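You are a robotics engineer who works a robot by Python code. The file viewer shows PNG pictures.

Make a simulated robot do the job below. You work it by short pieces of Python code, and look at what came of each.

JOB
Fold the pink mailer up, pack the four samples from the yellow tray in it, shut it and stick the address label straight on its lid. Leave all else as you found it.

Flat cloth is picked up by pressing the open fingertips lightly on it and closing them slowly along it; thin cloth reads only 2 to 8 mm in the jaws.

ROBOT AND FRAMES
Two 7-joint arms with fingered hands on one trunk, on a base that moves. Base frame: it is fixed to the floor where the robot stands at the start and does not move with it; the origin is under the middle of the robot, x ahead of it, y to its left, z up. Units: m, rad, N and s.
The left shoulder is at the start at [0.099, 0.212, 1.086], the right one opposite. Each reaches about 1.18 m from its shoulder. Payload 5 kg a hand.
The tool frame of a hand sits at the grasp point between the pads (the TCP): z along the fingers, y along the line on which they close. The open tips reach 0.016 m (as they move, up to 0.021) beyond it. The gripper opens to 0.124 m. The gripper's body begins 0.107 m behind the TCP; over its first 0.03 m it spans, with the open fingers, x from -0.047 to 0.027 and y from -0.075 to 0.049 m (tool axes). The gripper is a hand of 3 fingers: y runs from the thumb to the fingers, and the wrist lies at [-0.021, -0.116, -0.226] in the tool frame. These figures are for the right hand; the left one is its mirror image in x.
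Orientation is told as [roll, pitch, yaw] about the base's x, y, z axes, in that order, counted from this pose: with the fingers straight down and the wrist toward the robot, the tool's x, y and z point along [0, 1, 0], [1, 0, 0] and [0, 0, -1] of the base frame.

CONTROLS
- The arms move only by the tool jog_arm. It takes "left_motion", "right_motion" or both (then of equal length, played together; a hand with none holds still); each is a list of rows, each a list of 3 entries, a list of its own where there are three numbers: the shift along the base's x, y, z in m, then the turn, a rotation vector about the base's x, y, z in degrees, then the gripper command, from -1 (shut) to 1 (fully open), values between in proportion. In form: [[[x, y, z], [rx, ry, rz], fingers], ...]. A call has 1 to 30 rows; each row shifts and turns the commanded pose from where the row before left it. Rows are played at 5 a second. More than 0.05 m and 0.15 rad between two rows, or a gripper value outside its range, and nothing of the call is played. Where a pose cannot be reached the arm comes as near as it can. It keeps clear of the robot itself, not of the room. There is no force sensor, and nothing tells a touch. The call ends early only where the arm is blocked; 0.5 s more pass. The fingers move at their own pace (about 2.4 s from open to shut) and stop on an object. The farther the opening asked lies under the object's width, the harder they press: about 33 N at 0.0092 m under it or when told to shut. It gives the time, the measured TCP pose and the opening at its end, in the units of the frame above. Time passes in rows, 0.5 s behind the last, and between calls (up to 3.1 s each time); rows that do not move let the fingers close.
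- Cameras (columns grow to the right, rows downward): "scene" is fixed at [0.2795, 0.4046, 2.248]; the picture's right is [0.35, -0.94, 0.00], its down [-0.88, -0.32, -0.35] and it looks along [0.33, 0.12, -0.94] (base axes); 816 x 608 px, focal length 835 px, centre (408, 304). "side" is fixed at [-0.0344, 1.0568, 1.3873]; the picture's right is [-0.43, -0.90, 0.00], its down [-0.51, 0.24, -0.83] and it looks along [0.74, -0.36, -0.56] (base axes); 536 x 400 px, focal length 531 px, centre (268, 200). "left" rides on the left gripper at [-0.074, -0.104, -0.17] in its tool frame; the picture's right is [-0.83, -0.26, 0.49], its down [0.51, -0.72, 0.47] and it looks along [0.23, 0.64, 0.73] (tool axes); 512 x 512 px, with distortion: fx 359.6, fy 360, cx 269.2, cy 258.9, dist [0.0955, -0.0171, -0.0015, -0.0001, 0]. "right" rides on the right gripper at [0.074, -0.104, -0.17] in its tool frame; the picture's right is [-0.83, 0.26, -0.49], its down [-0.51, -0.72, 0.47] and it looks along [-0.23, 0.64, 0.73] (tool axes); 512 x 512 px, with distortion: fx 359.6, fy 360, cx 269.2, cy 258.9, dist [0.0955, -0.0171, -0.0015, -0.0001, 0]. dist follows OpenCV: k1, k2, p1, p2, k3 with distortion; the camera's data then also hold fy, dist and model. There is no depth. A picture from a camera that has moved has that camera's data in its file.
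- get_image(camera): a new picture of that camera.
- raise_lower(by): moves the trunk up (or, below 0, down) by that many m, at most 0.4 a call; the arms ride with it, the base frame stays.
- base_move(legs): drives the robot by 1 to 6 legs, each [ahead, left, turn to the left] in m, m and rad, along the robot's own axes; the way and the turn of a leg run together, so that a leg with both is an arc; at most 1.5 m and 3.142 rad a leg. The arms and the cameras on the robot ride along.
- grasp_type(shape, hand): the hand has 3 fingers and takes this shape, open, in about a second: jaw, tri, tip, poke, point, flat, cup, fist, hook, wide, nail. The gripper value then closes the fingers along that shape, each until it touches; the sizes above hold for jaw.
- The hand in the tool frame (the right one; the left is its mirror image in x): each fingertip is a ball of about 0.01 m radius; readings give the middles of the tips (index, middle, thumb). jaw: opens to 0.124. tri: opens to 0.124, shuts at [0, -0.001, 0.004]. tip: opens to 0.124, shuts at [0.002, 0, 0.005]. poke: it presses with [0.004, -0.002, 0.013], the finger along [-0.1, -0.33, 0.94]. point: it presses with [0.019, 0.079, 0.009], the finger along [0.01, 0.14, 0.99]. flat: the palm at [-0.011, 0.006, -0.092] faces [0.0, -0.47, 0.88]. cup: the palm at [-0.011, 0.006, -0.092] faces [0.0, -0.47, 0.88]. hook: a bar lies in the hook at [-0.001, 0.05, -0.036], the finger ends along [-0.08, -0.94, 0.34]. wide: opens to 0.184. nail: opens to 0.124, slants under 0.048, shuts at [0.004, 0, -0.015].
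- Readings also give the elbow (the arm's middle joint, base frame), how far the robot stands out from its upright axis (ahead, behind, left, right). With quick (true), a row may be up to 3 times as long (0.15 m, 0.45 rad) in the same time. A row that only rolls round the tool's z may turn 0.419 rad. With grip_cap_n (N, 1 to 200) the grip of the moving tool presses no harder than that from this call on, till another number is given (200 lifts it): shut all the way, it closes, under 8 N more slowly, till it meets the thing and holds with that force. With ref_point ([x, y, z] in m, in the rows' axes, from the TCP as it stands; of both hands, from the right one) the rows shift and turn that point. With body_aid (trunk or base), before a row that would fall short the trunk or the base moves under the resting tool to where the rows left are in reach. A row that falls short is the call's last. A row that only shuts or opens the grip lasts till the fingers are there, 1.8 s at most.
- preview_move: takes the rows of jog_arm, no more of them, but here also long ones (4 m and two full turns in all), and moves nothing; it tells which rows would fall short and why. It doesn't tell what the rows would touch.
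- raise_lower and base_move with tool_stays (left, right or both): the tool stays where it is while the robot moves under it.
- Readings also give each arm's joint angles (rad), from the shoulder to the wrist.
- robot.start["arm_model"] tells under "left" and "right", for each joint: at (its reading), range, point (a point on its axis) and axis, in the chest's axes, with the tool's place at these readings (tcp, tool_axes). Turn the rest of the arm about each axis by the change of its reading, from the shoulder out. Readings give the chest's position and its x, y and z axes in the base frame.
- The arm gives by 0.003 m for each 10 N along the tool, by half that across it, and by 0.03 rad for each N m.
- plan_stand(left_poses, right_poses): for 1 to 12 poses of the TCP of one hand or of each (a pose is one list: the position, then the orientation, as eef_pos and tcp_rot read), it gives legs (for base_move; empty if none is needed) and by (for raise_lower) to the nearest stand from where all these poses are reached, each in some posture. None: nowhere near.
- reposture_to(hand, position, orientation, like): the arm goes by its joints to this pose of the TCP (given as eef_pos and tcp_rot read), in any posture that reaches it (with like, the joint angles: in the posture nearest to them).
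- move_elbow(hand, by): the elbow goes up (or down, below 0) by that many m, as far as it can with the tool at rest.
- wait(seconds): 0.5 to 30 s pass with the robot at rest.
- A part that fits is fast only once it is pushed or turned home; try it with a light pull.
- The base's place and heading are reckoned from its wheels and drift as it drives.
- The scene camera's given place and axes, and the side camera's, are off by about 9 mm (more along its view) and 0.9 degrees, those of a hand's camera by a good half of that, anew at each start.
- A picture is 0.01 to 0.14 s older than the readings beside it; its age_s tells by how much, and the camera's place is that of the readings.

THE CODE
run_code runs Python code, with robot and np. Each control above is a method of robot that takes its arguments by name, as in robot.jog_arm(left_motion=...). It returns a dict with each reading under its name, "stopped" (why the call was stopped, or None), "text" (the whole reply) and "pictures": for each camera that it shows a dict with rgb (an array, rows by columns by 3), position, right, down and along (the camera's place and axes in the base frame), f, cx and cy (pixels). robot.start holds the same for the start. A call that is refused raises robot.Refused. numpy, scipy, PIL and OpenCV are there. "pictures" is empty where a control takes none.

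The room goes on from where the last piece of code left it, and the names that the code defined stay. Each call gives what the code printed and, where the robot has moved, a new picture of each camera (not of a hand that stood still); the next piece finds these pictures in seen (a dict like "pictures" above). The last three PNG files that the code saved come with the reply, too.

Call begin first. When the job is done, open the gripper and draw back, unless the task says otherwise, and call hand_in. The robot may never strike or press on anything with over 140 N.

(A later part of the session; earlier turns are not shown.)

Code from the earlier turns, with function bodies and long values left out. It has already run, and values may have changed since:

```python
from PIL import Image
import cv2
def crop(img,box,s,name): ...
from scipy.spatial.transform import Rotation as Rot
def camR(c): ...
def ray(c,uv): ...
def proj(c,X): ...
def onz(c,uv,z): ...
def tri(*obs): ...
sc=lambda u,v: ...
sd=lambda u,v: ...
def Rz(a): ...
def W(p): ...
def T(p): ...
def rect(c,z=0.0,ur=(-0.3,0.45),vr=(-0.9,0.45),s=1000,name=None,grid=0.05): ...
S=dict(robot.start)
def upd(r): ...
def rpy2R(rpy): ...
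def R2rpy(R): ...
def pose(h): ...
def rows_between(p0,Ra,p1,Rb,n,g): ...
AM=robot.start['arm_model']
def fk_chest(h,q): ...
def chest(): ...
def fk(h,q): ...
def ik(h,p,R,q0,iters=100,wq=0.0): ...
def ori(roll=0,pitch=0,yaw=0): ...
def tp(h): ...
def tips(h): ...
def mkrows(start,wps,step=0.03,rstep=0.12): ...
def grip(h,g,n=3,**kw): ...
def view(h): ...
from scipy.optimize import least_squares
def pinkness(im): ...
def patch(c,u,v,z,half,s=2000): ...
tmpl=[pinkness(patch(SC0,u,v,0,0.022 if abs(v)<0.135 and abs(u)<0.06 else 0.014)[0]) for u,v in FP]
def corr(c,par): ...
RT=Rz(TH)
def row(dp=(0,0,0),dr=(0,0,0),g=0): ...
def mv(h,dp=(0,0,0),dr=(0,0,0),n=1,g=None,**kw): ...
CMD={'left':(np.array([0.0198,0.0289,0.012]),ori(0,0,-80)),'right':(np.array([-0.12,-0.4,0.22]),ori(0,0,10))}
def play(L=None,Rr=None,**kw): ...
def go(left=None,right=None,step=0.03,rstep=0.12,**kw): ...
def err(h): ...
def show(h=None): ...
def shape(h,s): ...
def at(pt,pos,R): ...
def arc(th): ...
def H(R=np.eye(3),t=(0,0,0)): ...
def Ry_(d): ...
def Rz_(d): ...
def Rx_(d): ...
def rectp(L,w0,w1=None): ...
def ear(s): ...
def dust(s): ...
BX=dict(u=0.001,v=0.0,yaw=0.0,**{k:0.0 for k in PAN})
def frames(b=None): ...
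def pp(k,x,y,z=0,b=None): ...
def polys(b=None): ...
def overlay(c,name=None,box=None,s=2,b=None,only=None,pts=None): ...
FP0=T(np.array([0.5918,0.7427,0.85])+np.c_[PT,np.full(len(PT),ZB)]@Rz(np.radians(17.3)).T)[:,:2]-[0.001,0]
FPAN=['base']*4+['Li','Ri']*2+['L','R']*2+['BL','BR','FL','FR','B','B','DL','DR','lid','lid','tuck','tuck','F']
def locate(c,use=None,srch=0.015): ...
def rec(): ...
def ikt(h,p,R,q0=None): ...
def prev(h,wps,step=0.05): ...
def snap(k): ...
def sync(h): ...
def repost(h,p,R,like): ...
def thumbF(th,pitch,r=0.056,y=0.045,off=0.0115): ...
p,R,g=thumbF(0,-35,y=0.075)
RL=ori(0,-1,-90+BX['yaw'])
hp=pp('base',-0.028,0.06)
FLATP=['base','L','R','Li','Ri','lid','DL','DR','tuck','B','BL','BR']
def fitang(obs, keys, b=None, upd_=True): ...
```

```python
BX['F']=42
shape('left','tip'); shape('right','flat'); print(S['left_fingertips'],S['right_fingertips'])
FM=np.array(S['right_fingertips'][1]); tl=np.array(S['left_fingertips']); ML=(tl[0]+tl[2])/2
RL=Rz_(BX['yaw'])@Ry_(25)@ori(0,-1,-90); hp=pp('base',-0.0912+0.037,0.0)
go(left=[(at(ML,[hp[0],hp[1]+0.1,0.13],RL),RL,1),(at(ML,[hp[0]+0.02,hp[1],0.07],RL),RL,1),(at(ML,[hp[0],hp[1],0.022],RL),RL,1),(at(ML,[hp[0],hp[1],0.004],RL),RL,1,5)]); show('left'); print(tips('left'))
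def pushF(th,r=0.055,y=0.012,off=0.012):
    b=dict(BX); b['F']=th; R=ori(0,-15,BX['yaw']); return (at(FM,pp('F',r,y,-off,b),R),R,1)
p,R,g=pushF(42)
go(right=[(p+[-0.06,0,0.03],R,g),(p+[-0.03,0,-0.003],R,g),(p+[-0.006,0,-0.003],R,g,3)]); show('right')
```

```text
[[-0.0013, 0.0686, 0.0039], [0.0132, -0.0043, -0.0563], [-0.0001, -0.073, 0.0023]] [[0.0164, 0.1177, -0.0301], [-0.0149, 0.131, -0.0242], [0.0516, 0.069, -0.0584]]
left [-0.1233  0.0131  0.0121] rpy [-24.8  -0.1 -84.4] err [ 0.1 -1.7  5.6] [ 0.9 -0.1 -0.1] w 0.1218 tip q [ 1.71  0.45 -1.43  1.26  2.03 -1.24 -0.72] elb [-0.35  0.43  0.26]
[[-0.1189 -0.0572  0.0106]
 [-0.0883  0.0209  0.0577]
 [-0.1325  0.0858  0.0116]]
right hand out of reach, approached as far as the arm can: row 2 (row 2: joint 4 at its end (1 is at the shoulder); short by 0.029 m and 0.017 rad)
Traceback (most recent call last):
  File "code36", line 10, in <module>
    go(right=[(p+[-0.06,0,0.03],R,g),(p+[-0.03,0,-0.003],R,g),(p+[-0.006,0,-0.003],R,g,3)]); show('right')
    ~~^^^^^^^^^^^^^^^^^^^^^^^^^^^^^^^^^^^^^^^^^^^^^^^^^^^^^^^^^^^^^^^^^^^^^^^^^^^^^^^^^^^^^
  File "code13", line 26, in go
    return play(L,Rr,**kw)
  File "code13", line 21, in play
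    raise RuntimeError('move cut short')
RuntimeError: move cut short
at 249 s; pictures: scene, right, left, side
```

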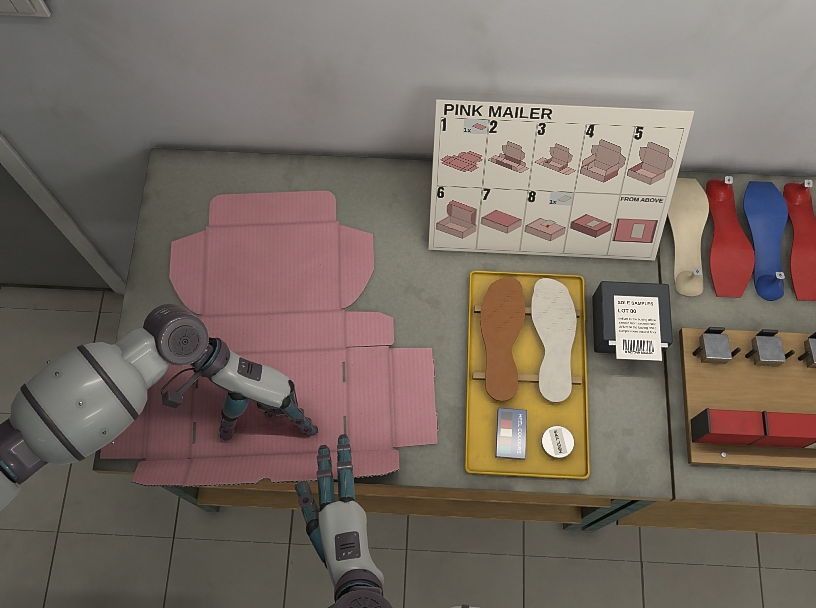

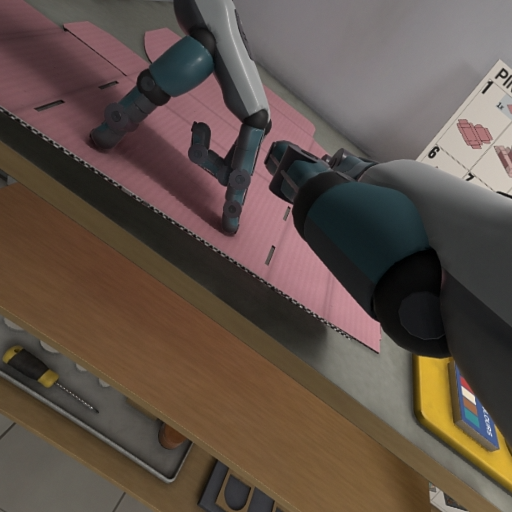

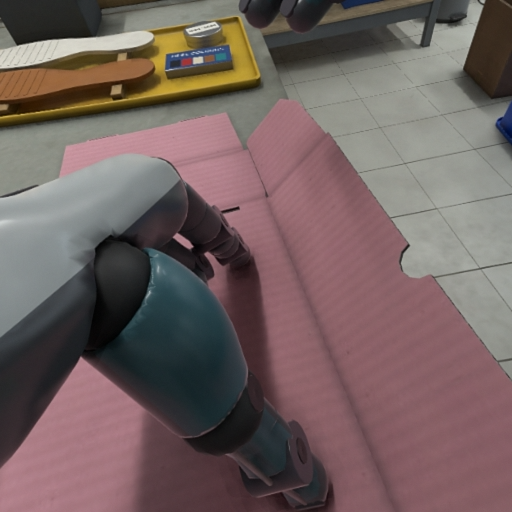

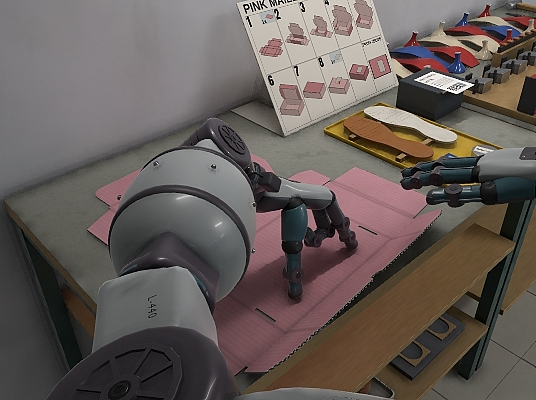

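```python
def check(h,rows,verbose=False):
    p,R=CMD[h]; q=np.array(S[h+'_joint angles']); lim=np.array(AM[h]['range']); worst=9; wi=None
    for i,rw in enumerate(rows):
        p=p+RT.T@np.array(rw[0]); R=Rot.from_rotvec(RT.T@np.radians(rw[1])).as_matrix()@R
        q,e=ik(h,W(p),RT@R,q,30)
        if e>0.002: print('IK fails',h,'row',i,'of',len(rows),p.round(3),q.round(2),round(e,3)); return False
        m=np.minimum(q-lim[:,0],lim[:,1]-q)
        if m.min()<worst: worst=m.min(); wi=(i,m.argmin()+1)
    if verbose or worst<0.03: print(h,'margin',round(worst,2),wi,q.round(2))
    return True
def go(left=None,right=None,step=0.03,rstep=0.12,dry=False,force=False,**kw):
    L=mkrows(CMD['left'],left,step,rstep) if left else None
    Rr=mkrows(CMD['right'],right,step,rstep) if right else None
    ok=(L is None or check('left',L,dry))&(Rr is None or check('right',Rr,dry))
    if dry: return ok
    if not ok and not force: raise RuntimeError('not reachable, nothing moved')
    return play(L,Rr,**kw)
show('right'); print(tips('right'))
p,R,g=pushF(42)
p0,R0_=CMD['right']
path=[(p0+[0.005,0.04,-0.005],R0_,1),([p[0]-0.04,p[1]-0.05,p0[2]-0.01],R,1),(p+[-0.04,0,0.03],R,g),(p+[-0.03,0,-0.003],R,g),(p+[-0.006,0,-0.003],R,g,3)]
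if go(right=path,dry=True): go(right=path); show('right'); print(tips('right'))
```

```text
right [-0.2851 -0.1294  0.0857] rpy [ -0.1 -10.7   9.6] err [0. 0. 0.] [0. 0. 0.] w 0.1193 flat q [ 1.59  1.15 -1.45  2.51  0.41 -1.28  1.33] elb [-0.56 -0.6   0.31]
[[-0.1793 -0.0948  0.1372]
 [-0.1601 -0.1233  0.1339]
 [-0.2368 -0.0694  0.1556]]
IK fails right row 2 of 14 [-0.303 -0.079  0.079] [ 1.6   1.   -1.5   2.51  0.34 -1.43  1.43] 0.009
at 249 s; pictures: none, as the robot has not moved
```

```python
path=[(p0+[0.0,0.03,-0.03],R0_,1),([-0.33,-0.02,0.04],ori(0,-10,0),1),([-0.37,0.02,0.01],R,1),(p+[-0.035,0,0.01],R,g),(p+[-0.025,0,-0.003],R,g),(p+[-0.006,0,-0.003],R,g,3)]
print(p,[ (np.array(w[0])+w[1]@FM).round(3) for w in path], pp('F',0.073,0))
go(right=path,dry=True)
```

```text
[-0.3312  0.0009 -0.0284] [array([-0.16 , -0.093,  0.104]), array([-0.205, -0.035,  0.087]), array([-0.249,  0.016,  0.067]), array([-0.245, -0.003,  0.039]), array([-0.235, -0.003,  0.026]), array([-0.216, -0.003,  0.026])] [-0.2165  0.0085  0.0498]
right margin 0.0 (7, np.int64(4)) [ 1.4   0.74 -1.68  2.42 -0.07 -1.61  1.6 ]
at 249 s; pictures: none, as the robot has not moved
```

```python
mv('left',(0,0,0.025),n=2); a=CMD['left']
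r=upd(robot.raise_lower(by=0.1,tool_stays='both')); show(); print(S['chest position'],S['trunk travel left (down, up)'])
if go(right=path,dry=True):
    go(right=path); mv('left',(0,0,-0.025),n=5); show(); print(tips('left'),tips('right'))
```

```text
left [-0.1244  0.0148  0.0324] rpy [-25.2  -1.  -84.3] err [-0.9 -0.   0.9] [-0.1  0.1  0.1] w 0.1117 tip q [ 1.44  0.34 -1.48  0.97  2.09 -1.23 -0.93] elb [-0.39  0.37  0.34]
right [-0.2843 -0.1285  0.0856] rpy [  0.  -10.5   9.8] err [ 0.8  0.9 -0.1] [0.1 0.2 0.2] w 0.1193 flat q [ 1.34  1.07 -1.64  2.31  0.2  -1.12  1.43] elb [-0.57 -0.58  0.39]
[-0.1951, 0.5392, 1.3456] [-0.525, 0.038]
right margin 0.22 (0, np.int64(4)) [ 1.13  0.71 -1.76  2.17 -0.18 -1.42  1.68]
left [-0.123   0.0148  0.014 ] rpy [-24.9  -0.2 -84.4] err [ 0.5 -0.   7.5] [ 0.7 -0.  -0.1] w 0.1114 tip q [ 1.42  0.31 -1.48  0.91  2.08 -1.24 -0.96] elb [-0.39  0.36  0.34]
right [-0.3378  0.0008 -0.0298] rpy [ -0.  -14.8   5.2] err [-0.6 -0.1  1.6] [-0.   0.2  0. ] w 0.1193 flat q [ 1.12  0.71 -1.75  2.17 -0.17 -1.41  1.68] elb [-0.51 -0.46  0.27]
[[-0.1202 -0.0514  0.0101]
 [-0.0879  0.0227  0.0595]
 [-0.1323  0.0876  0.0138]] [[-0.2337  0.0269  0.0294]
 [-0.2165 -0.003   0.0271]
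 [-0.2902  0.0564  0.0441]]
at 260 s; pictures: scene, right, side
```

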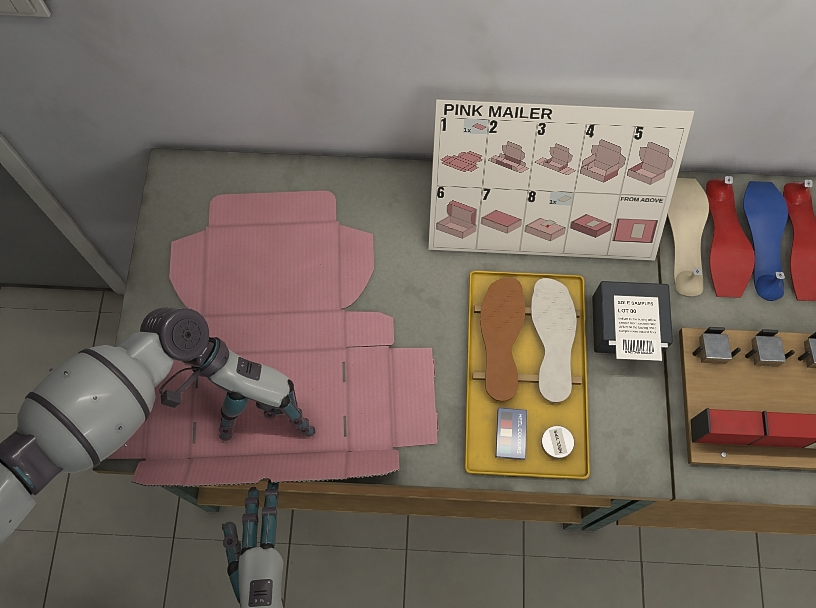

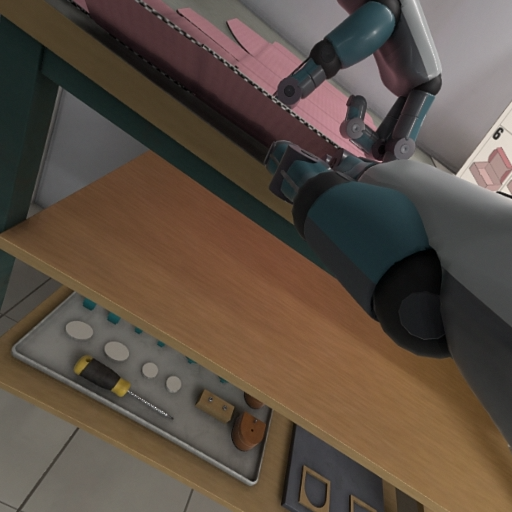

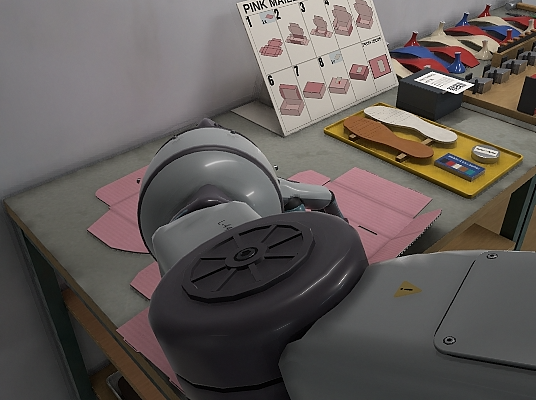

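```python
go(right=[pushF(t)+(1,) for t in range(45,96,5)]); show(); print(tips('left'),tips('right'))
locate(snap('scene'),use=FLATP); BX['F']=90
overlay(snap('left'),'a.png',s=2);
```

```text
left [-0.1234  0.0168  0.016 ] rpy [-24.9  -0.5 -84.2] err [0.1 2.  9.5] [ 0.5 -0.1  0.2] w 0.103 tip q [ 1.42  0.31 -1.48  0.92  2.08 -1.24 -0.96] elb [-0.39  0.36  0.34]
right [-0.2908  0.0042 -0.0004] rpy [  0.  -14.7   5.1] err [-1.2 -0.4  0.1] [-0.   0.3 -0.1] w 0.1193 flat q [ 1.2   0.71 -1.7   2.14 -0.06 -1.38  1.63] elb [-0.5  -0.46  0.28]
[[-0.1201 -0.0442  0.0127]
 [-0.0884  0.025   0.0615]
 [-0.1308  0.0854  0.0153]] [[-0.1865  0.0301  0.0586]
 [-0.1666 -0.001   0.0592]
 [-0.243   0.0598  0.0734]]
box [-0.0696  0.0215  5.5708] 15 0.83
at 265 s; pictures: scene, right, left, side, a.png
```

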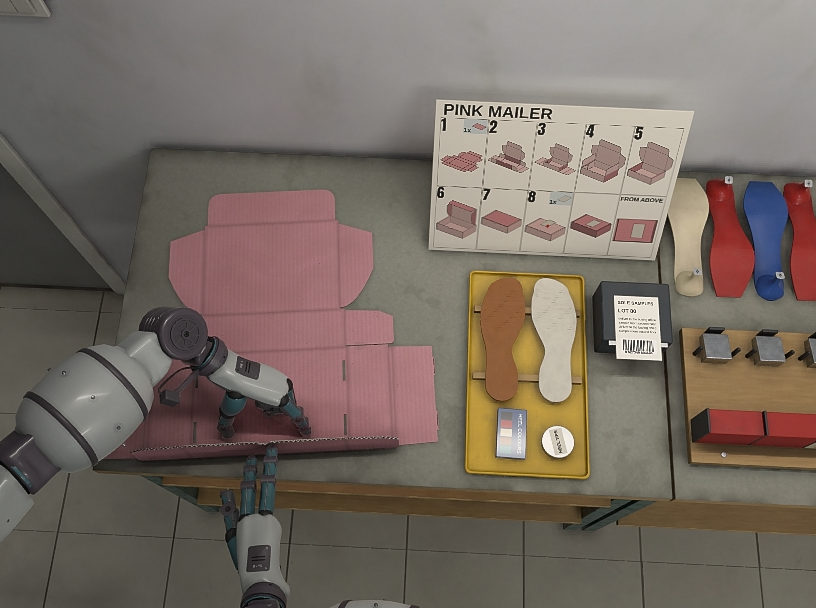

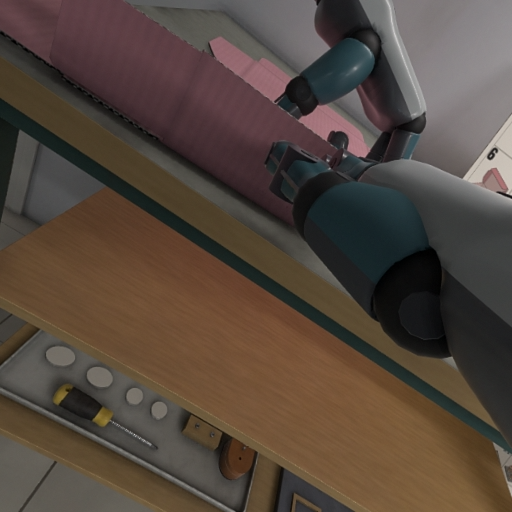

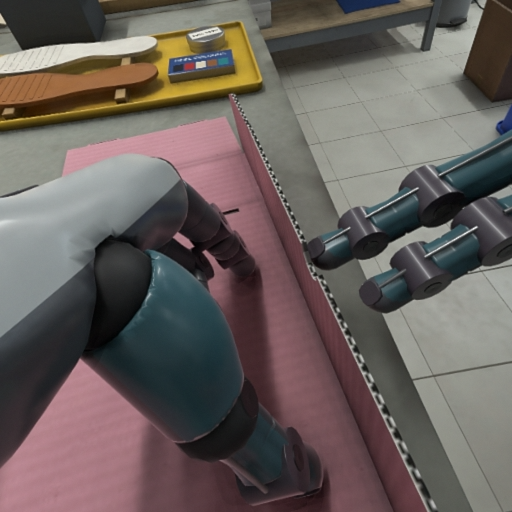

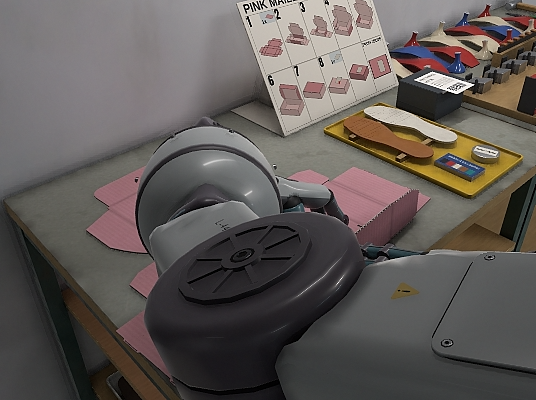

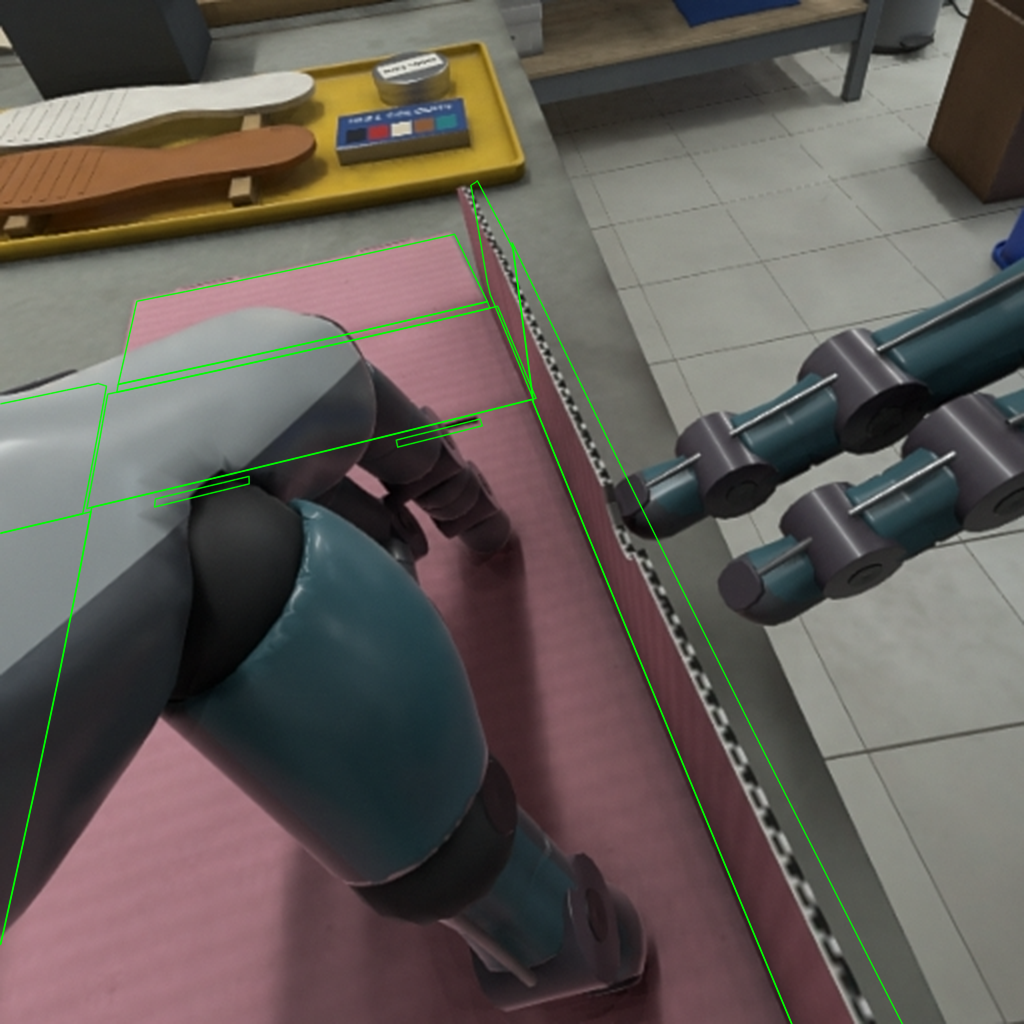

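```python
go(right=[pushF(t,r=0.05)+(1,) for t in (98,102,106,110,114,117)]); show(); print(tips('left'),tips('right'))
b=dict(BX); b['F']=117; a1=overlay(snap('left'),None,(150,50,512,512),2,b=b,only=['F','FR','base'])
mv('right',(-0.05,0,0.01),n=6); upd(robot.wait(seconds=1))
locate(snap('scene'),use=FLATP); BX['F']=90
a2=overlay(snap('left'),None,(150,50,512,512),2,only=['F','FR','base']); Image.fromarray(np.hstack([a1,a2])).save('a.png')
```

```text
left [-0.1221  0.0154  0.0152] rpy [-24.8  -0.7 -84.4] err [1.4 0.5 8.7] [ 0.2 -0.2 -0.1] w 0.1034 tip q [ 1.42  0.31 -1.48  0.92  2.08 -1.24 -0.96] elb [-0.39  0.36  0.34]
right [-0.2696  0.0045 -0.0025] rpy [  0.2 -15.8   5.2] err [-1.2 -0.5  3.8] [ 0.3 -0.8 -0.3] w 0.1193 flat q [ 1.21  0.7  -1.7   2.1  -0.07 -1.34  1.64] elb [-0.49 -0.46  0.29]
[[-0.1195 -0.0449  0.012 ]
 [-0.0871  0.0236  0.0608]
 [-0.1301  0.085   0.0122]] [[-0.1665  0.0303  0.0586]
 [-0.1496  0.0005  0.0564]
 [-0.2233  0.0598  0.0725]]
box [-0.0701  0.0213  5.625 ] 14 0.72
at 272 s; pictures: scene, right, left, side, a.png
```

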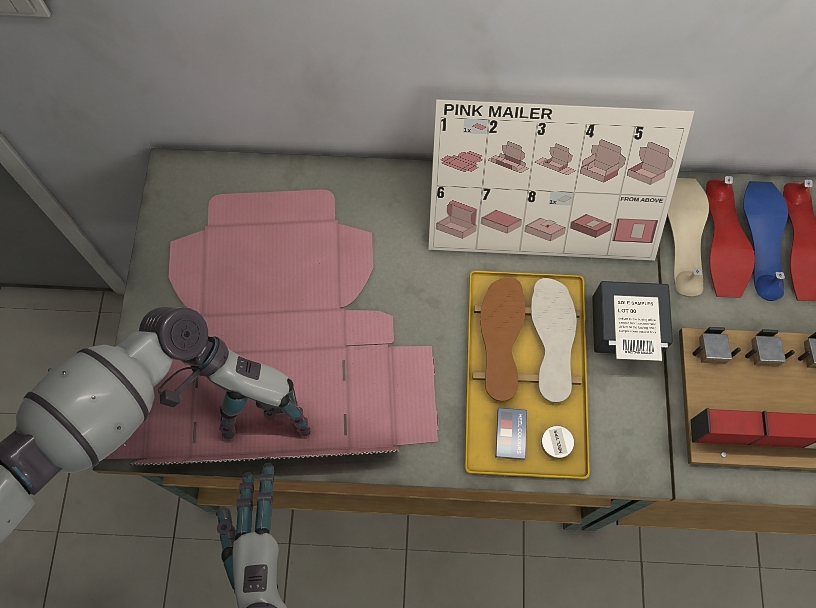

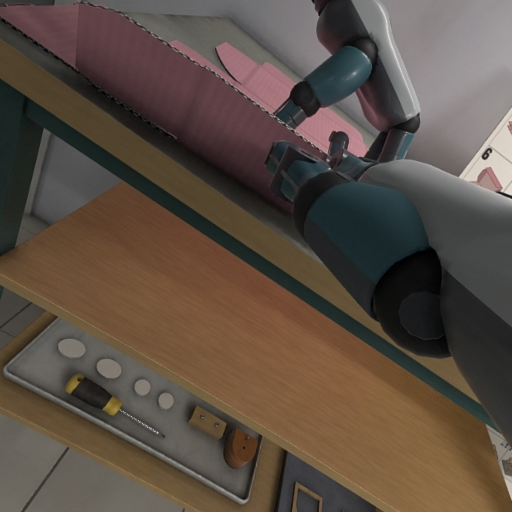

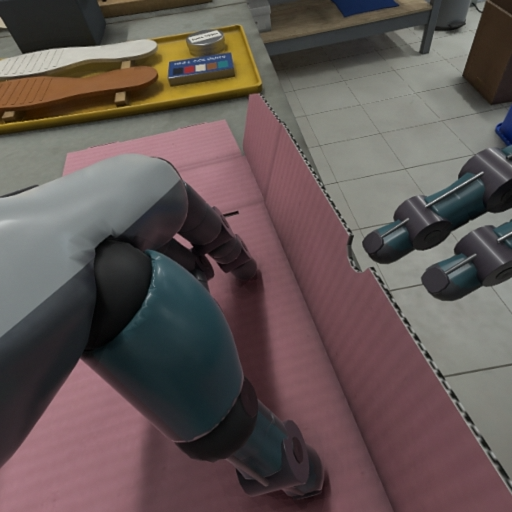

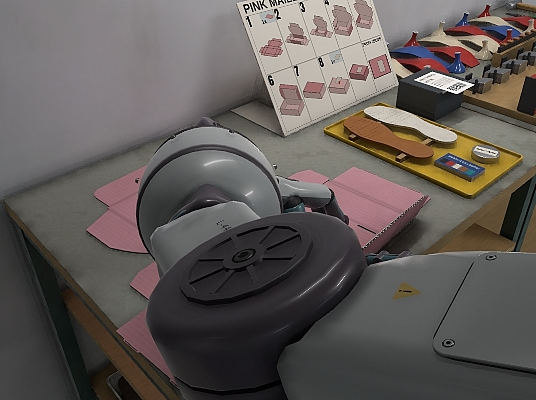

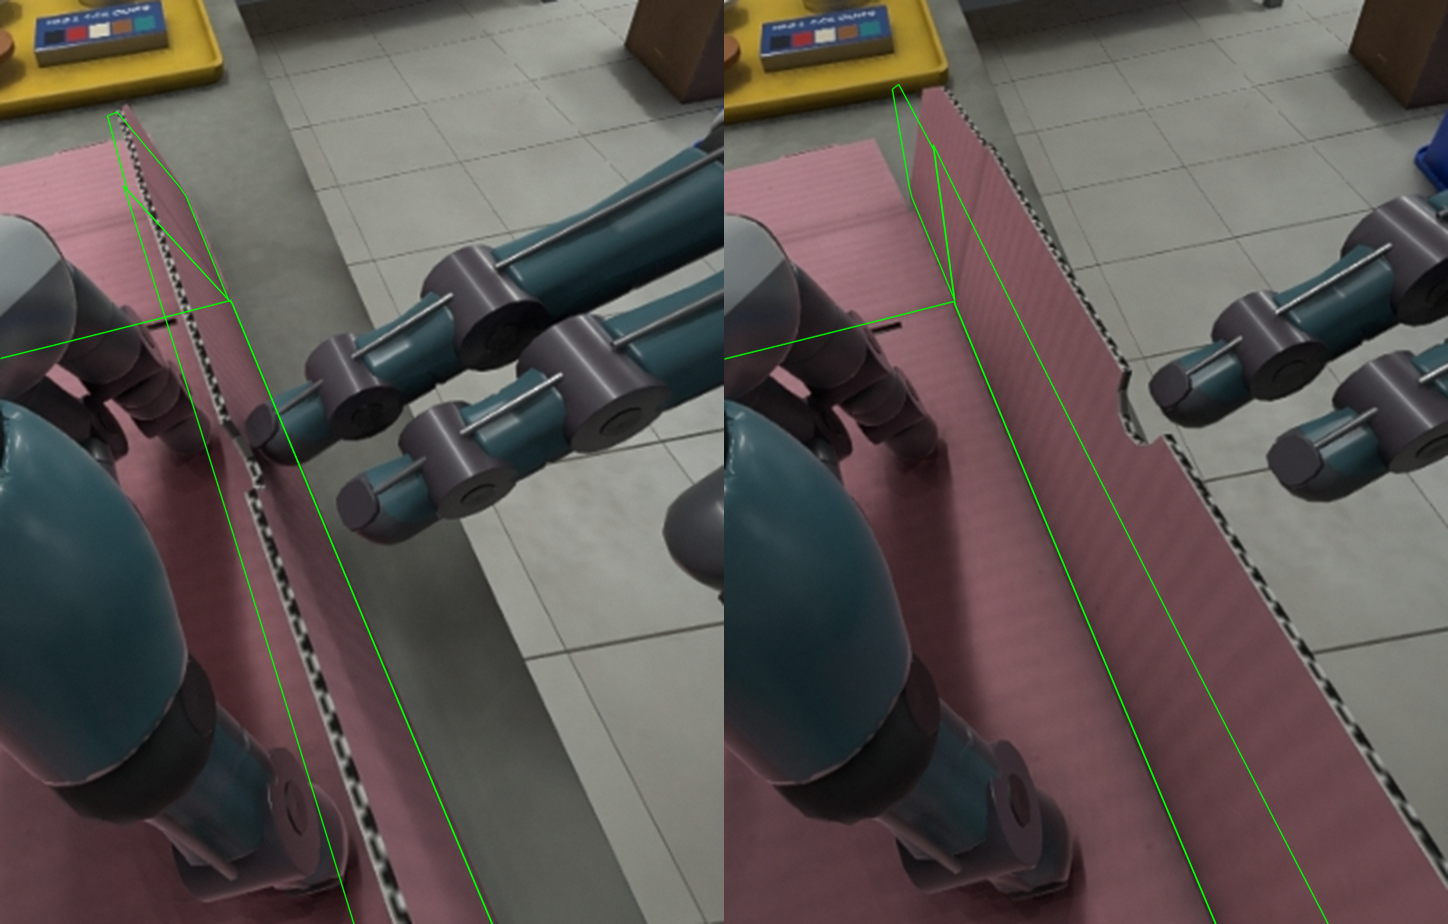

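```python
cL=snap('left'); fitang([(cL,(150+(1170-724)/2,50+436/2),'F',(0.073,-0.01)),(cL,(150+(1127-724)/2,50+368/2),'F',(0.073,0.01))],['F'])
mv('left',(0,0,0.025),n=2); grip('left',0.7,1); grip('left',1,2)
RL=Rz_(BX['yaw'])@Ry_(20)@ori(0,-1,-90); hp=pp('base',0.0,0.0)
go(left=[(at(ML,[hp[0],hp[1],0.025],RL),RL,1),(at(ML,[hp[0],hp[1],0.0055],RL),RL,1,5)]); show('left')
def pushF(th,r=0.052,y=0.02,off=0.012):
    b=dict(BX); b['F']=th; R=ori(0,-15+max(0,th-100)*0.4,BX['yaw']); return (at(FM,pp('F',r,y,-off,b),R),R,1)
go(right=[pushF(60)+(3,)]+[pushF(t)+(1,) for t in range(66,147,5)]); show(); print(tips('right'))
b=dict(BX); b['F']=140; a1=overlay(snap('left'),None,(150,50,512,512),2,b=b,only=['F','FR','base'])
go(right=[pushF(t)+(1,) for t in range(136,65,-10)]); upd(robot.wait(seconds=1))
locate(snap('scene'),use=FLATP); BX['F']=90
cL=snap('left'); a2=overlay(cL,None,(150,50,512,512),2,only=['F','FR','base']); Image.fromarray(np.hstack([a1,a2])).save('a.png')
```

```text
{'F': np.float64(72.6025)} [-1.9 -3.8  1.8  1.4]
left [-0.0672  0.0189  0.0139] rpy [-20.1  -0.6 -84.4] err [ 1.  -0.4  5.7] [ 0.3  0.1 -0.3] w 0.1191 tip q [ 1.44  0.21 -1.45  0.7   2.06 -1.27 -1.1 ] elb [-0.37  0.31  0.34]
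left [-0.0683  0.0204  0.0125] rpy [-20.1  -0.1 -84.5] err [-0.1  1.1  4.3] [ 0.8  0.1 -0.4] w 0.111 tip q [ 1.45  0.21 -1.45  0.7   2.05 -1.27 -1.09] elb [-0.37  0.31  0.35]
right [-0.2546 -0.002   0.0263] rpy [0.3 2.5 5.2] err [1.1 0.1 2.7] [ 0.4 -0.8 -0.4] w 0.1193 flat q [ 1.35  0.7  -1.61  2.05  0.46 -1.31  1.44] elb [-0.46 -0.46  0.34]
[[-0.1377  0.025   0.0513]
 [-0.1205 -0.0045  0.046 ]
 [-0.1875  0.0551  0.0815]]
box [-0.0559  0.0238  9.0353] 2 0.1
at 293 s; pictures: scene, right, left, side, a.png
```

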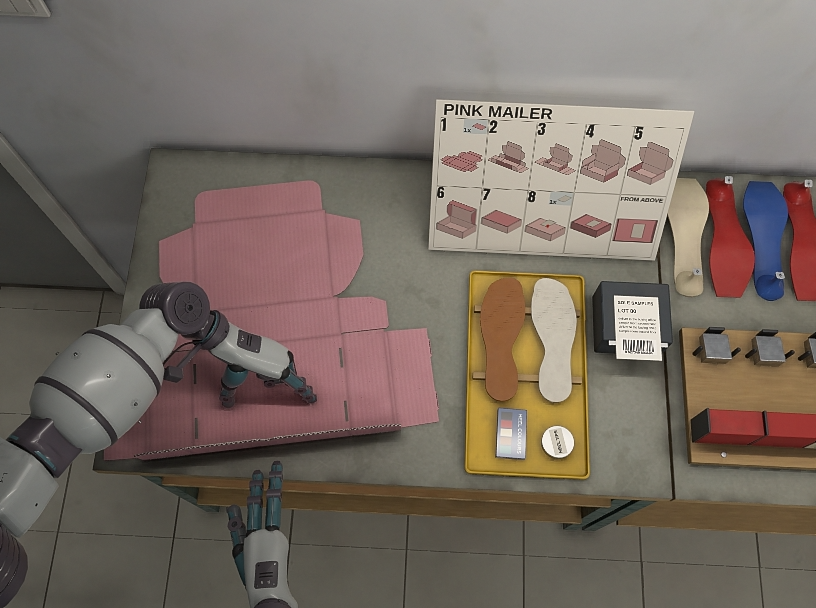

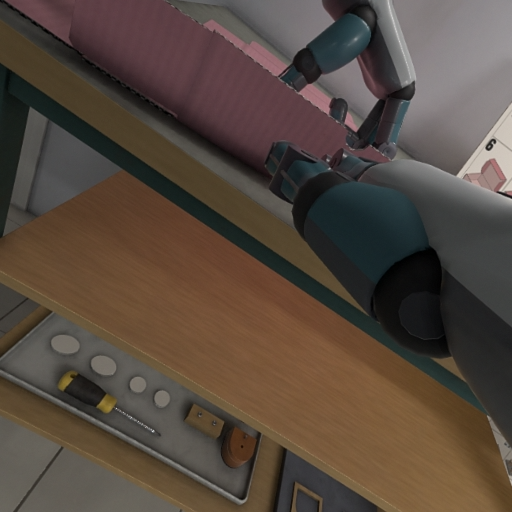

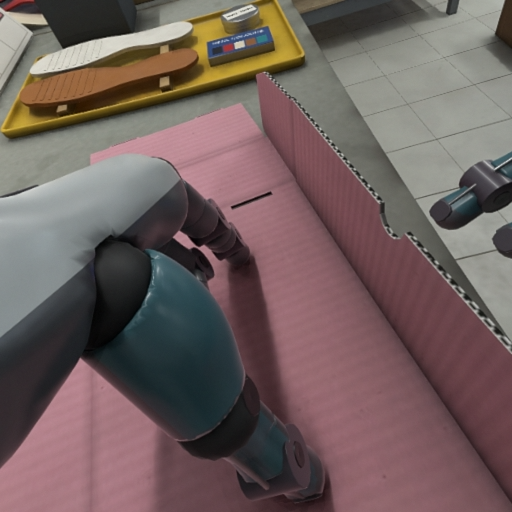

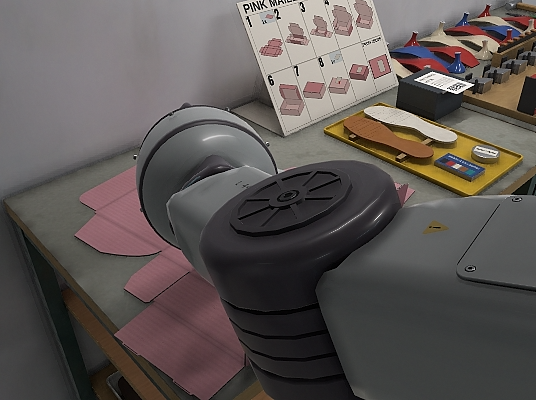

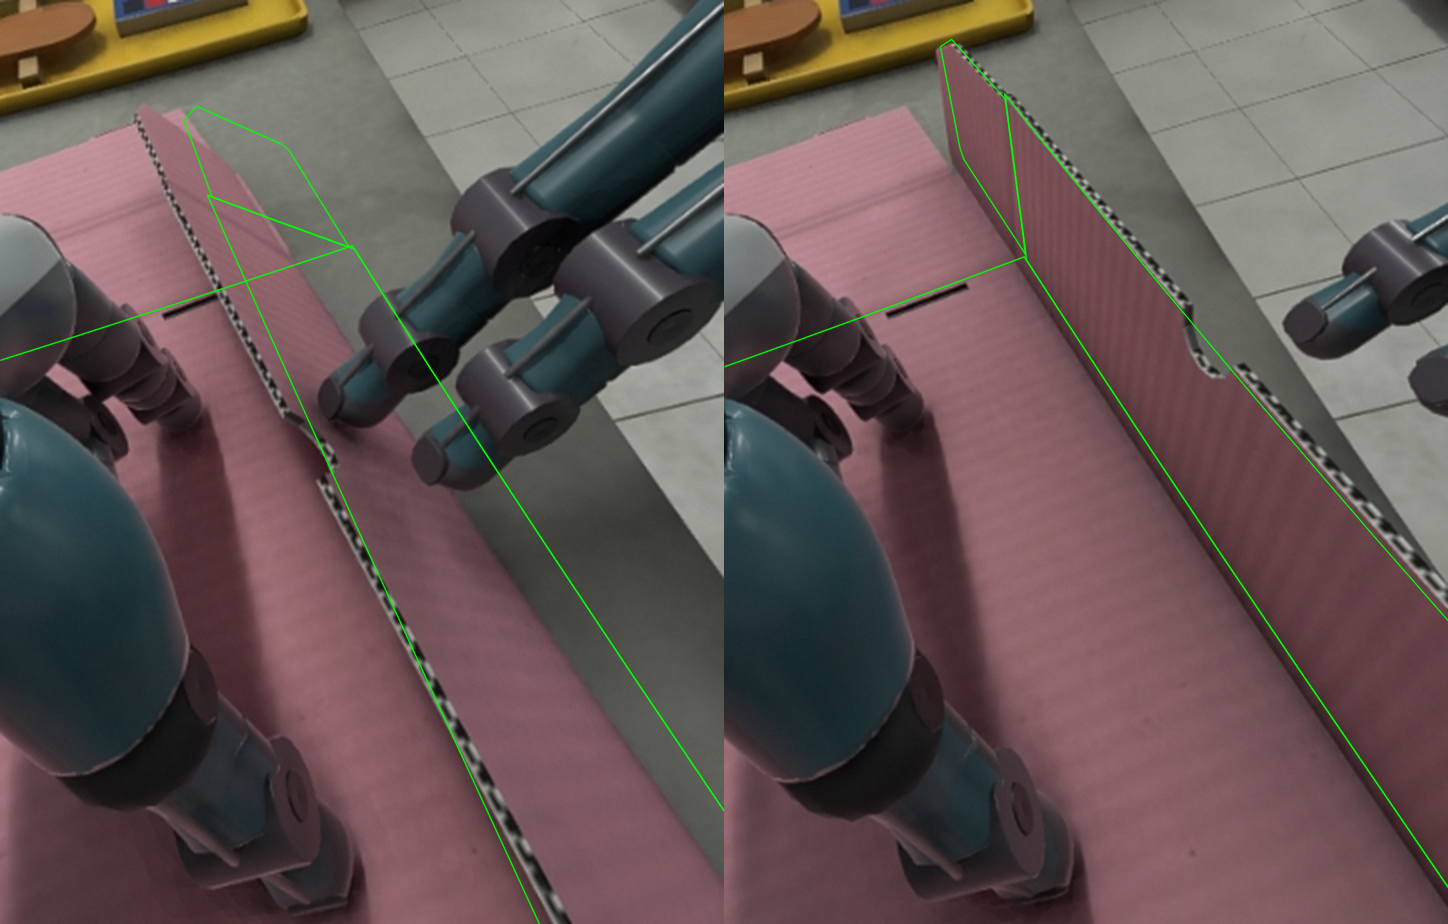

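```python
mv('left',(0,0,0.03),n=2); mv('left',(0.0,0.03,0.1),n=4)
def chain(base,tip,Ls,bulge,coup):
    base=np.array(base);tip=np.array(tip); d=tip-base; D=np.linalg.norm(d); e1=d/D; e2=np.array(bulge,float); e2=e2-e1*(e2@e1); e2/=np.linalg.norm(e2)
    best=None
    for a in np.linspace(0,1.9,39):
        an=-np.cumsum([0,a*coup[0],a*coup[1]]); P=np.vstack([[0,0],np.cumsum(np.c_[np.cos(an),np.sin(an)]*np.array(Ls)[:,None],0)])
        er=abs(np.linalg.norm(P[-1])-D)
        if best is None or er<best[0]: best=(er,P)
    P=best[1]; t=np.arctan2(P[-1,1],P[-1,0]); P=P@np.array([[np.cos(t),-np.sin(t)],[np.sin(t),np.cos(t)]])*(D/np.linalg.norm(P[-1]))
    return base+P[:,:1]*e1+P[:,1:]*e2
def caps(a,b,ra,rb,n): return [(np.array(a)+(np.array(b)-np.array(a))*t,ra+(rb-ra)*t) for t in np.linspace(0,1,n)]
def handmodel(h,ft=None):
    ft=np.array(S[h+'_fingertips'] if ft is None else ft,float)*([1,1,1] if h=='right' else [-1,1,1]); out=[]
    def add(n,l): out.extend((n,p,r) for p,r in l)
    for nm,b,t,Ls in (('index',(0.008,0.04,-0.088),ft[0],(0.046,0.028,0.024)),('middle',(-0.016,0.043,-0.088),ft[1],(0.05,0.031,0.026))):
        d=t-np.array(b); c=chain(b,t,Ls,(0,d[2],-d[1]),(1,0.8))
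        add(nm,caps(c[0],c[1],0.013,0.0135,4)+caps(c[1],c[2],0.0135,0.012,3)); add(nm+'tip',caps(c[2],c[3],0.011,0.0105,3)[1:])
    d=ft[2]-np.array((0.005,-0.035,-0.115)); c=chain((0.005,-0.035,-0.115),ft[2],(0.056,0.04,0.031),(0,-d[2],d[1]),(0.45,1.1))
    add('thumb',caps(c[0],c[1],0.021,0.017,4)+caps(c[1],c[2],0.014,0.014,4)); add('thumbtip',caps(c[2],c[3],0.012,0.0105,3)[1:])
    for x in (0.007,-0.018): add('palm',caps((x,0.03,-0.098),(x,-0.045,-0.138),0.018,0.022,5))
    add('wrist',caps((-0.021,-0.068,-0.162),(-0.021,-0.116,-0.226),0.04,0.056,3))
    add('camera',[(np.array((0.08,-0.11,-0.18)),0.026)]+caps((0.07,-0.11,-0.18),(0.01,-0.08,-0.165),0.01,0.01,4))
    m=np.array([1,1,1] if h=='right' else [-1,1,1])
    return [o[0] for o in out],np.array([o[1]*m for o in out]),np.array([o[2] for o in out])
def body(h,p,R,q,hm):
    n,Pn,r=hm; X=p+Pn@R.T
    if q is None: return n,X,r
    pts=T(fk(h,q)[2]); ex=[(pts[5]+(pts[4]-pts[5])*t,rr) for t,rr in ((0.25,0.055),(0.5,0.085),(0.75,0.085),(1.0,0.06))]+[((pts[4]+pts[3])/2,0.06),(pts[3],0.085)]
    return n+['forearm']*len(ex),np.vstack([X,[e[0] for e in ex]]),np.r_[r,[e[1] for e in ex]]
def drawbody(c,im,box,s,h):
    p,R=tp(h); n,X,r=body(h,p,R,S[h+'_joint angles'],handmodel(h)); Xw=W(X); dep=(Xw-c['position'])@c['along']; uv=(proj(c,Xw)+0.5-np.array(box[:2]))*s
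    for k in range(len(r)):
        if dep[k]>0.08 and np.abs(uv[k]).max()<5000: cv2.circle(im,(int(uv[k,0]),int(uv[k,1])),int(r[k]*c['f']/dep[k]*s),(255,255,0),1,cv2.LINE_AA)
def patch(c,u,v,z,half,s=2000,yaw=0):
    a=np.arange(-half,half+1e-9,1/s); U,V=np.meshgrid(-a,-a,indexing='ij')
    X=W(np.c_[U.ravel(),V.ravel(),np.zeros(U.size)]@Rz_(yaw).T+[u,v,z])
    uv=proj(c,X).reshape(U.shape+(2,)).astype(np.float32); h,w=c['rgb'].shape[:2]
    ok=(uv[...,0].min()>0)&(uv[...,0].max()<w-1)&(uv[...,1].min()>0)&(uv[...,1].max()<h-1)&(((X-c['position'])@c['along']).min()>0)
    return cv2.remap(c['rgb'],uv[...,0],uv[...,1],cv2.INTER_LINEAR),ok
def locate(c,use=None,srch=0.015,it=2):
  for _ in range(it):
    A=[];Bq=[]
    for j,p in enumerate(FP0):
        if use is not None and FPAN[j] not in use: continue
        q=pp('base',p[0],p[1]); hf=(tmpl[j].shape[0]-1)/4000
        if not patch(c,q[0],q[1],0.002,hf,200,BX['yaw'])[1]: continue
        im,ok=patch(c,q[0],q[1],0.002,hf+srch,yaw=BX['yaw'])
        m=cv2.matchTemplate(pinkness(im),tmpl[j],cv2.TM_CCOEFF_NORMED); _,mx,_,(x,y)=cv2.minMaxLoc(m); n=(m.shape[0]-1)/2
        if mx>0.75 and min(x,y)>0 and max(x,y)<2*n: A.append(p);Bq.append(pp('base',p[0]-(y-n)/2000,p[1]-(x-n)/2000)[:2])
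    A=np.array(A);Bq=np.array(Bq)
    if len(A)<2: print('too few',len(A)); return
    f=lambda x:((A@Rz_(x[2])[:2,:2].T+x[:2]-Bq)*1000).ravel()
    o=least_squares(f,[BX['u'],BX['v'],BX['yaw']],loss='cauchy',x_scale=[0.001,0.001,0.3]); BX.update(u=o.x[0],v=o.x[1],yaw=o.x[2]); srch=0.006
  print('box',o.x,len(A),np.median(np.abs(o.fun)).round(2))
go(left=[([0.05,0.2,0.16],ori(0,0,-40),1)],right=[([-0.15,-0.1,0.15],ori(0,0,30),1)])
c=snap('scene'); locate(c,FLATP); BX['F']=88
im=overlay(c,None,(0,130,600,608),2)
for h in ('left','right'): drawbody(c,im,(0,130),2,h)
Image.fromarray(im).save('a.png')
c=snap('side'); im=overlay(c,None,s=2.4)
for h in ('left','right'): drawbody(c,im,(0,0),2.4,h)
Image.fromarray(im).save('b.png')
```

```text
box [-0.0473  0.0231 10.2129] 19 0.31
at 301 s; pictures: scene, right, left, side, a.png, b.png
```

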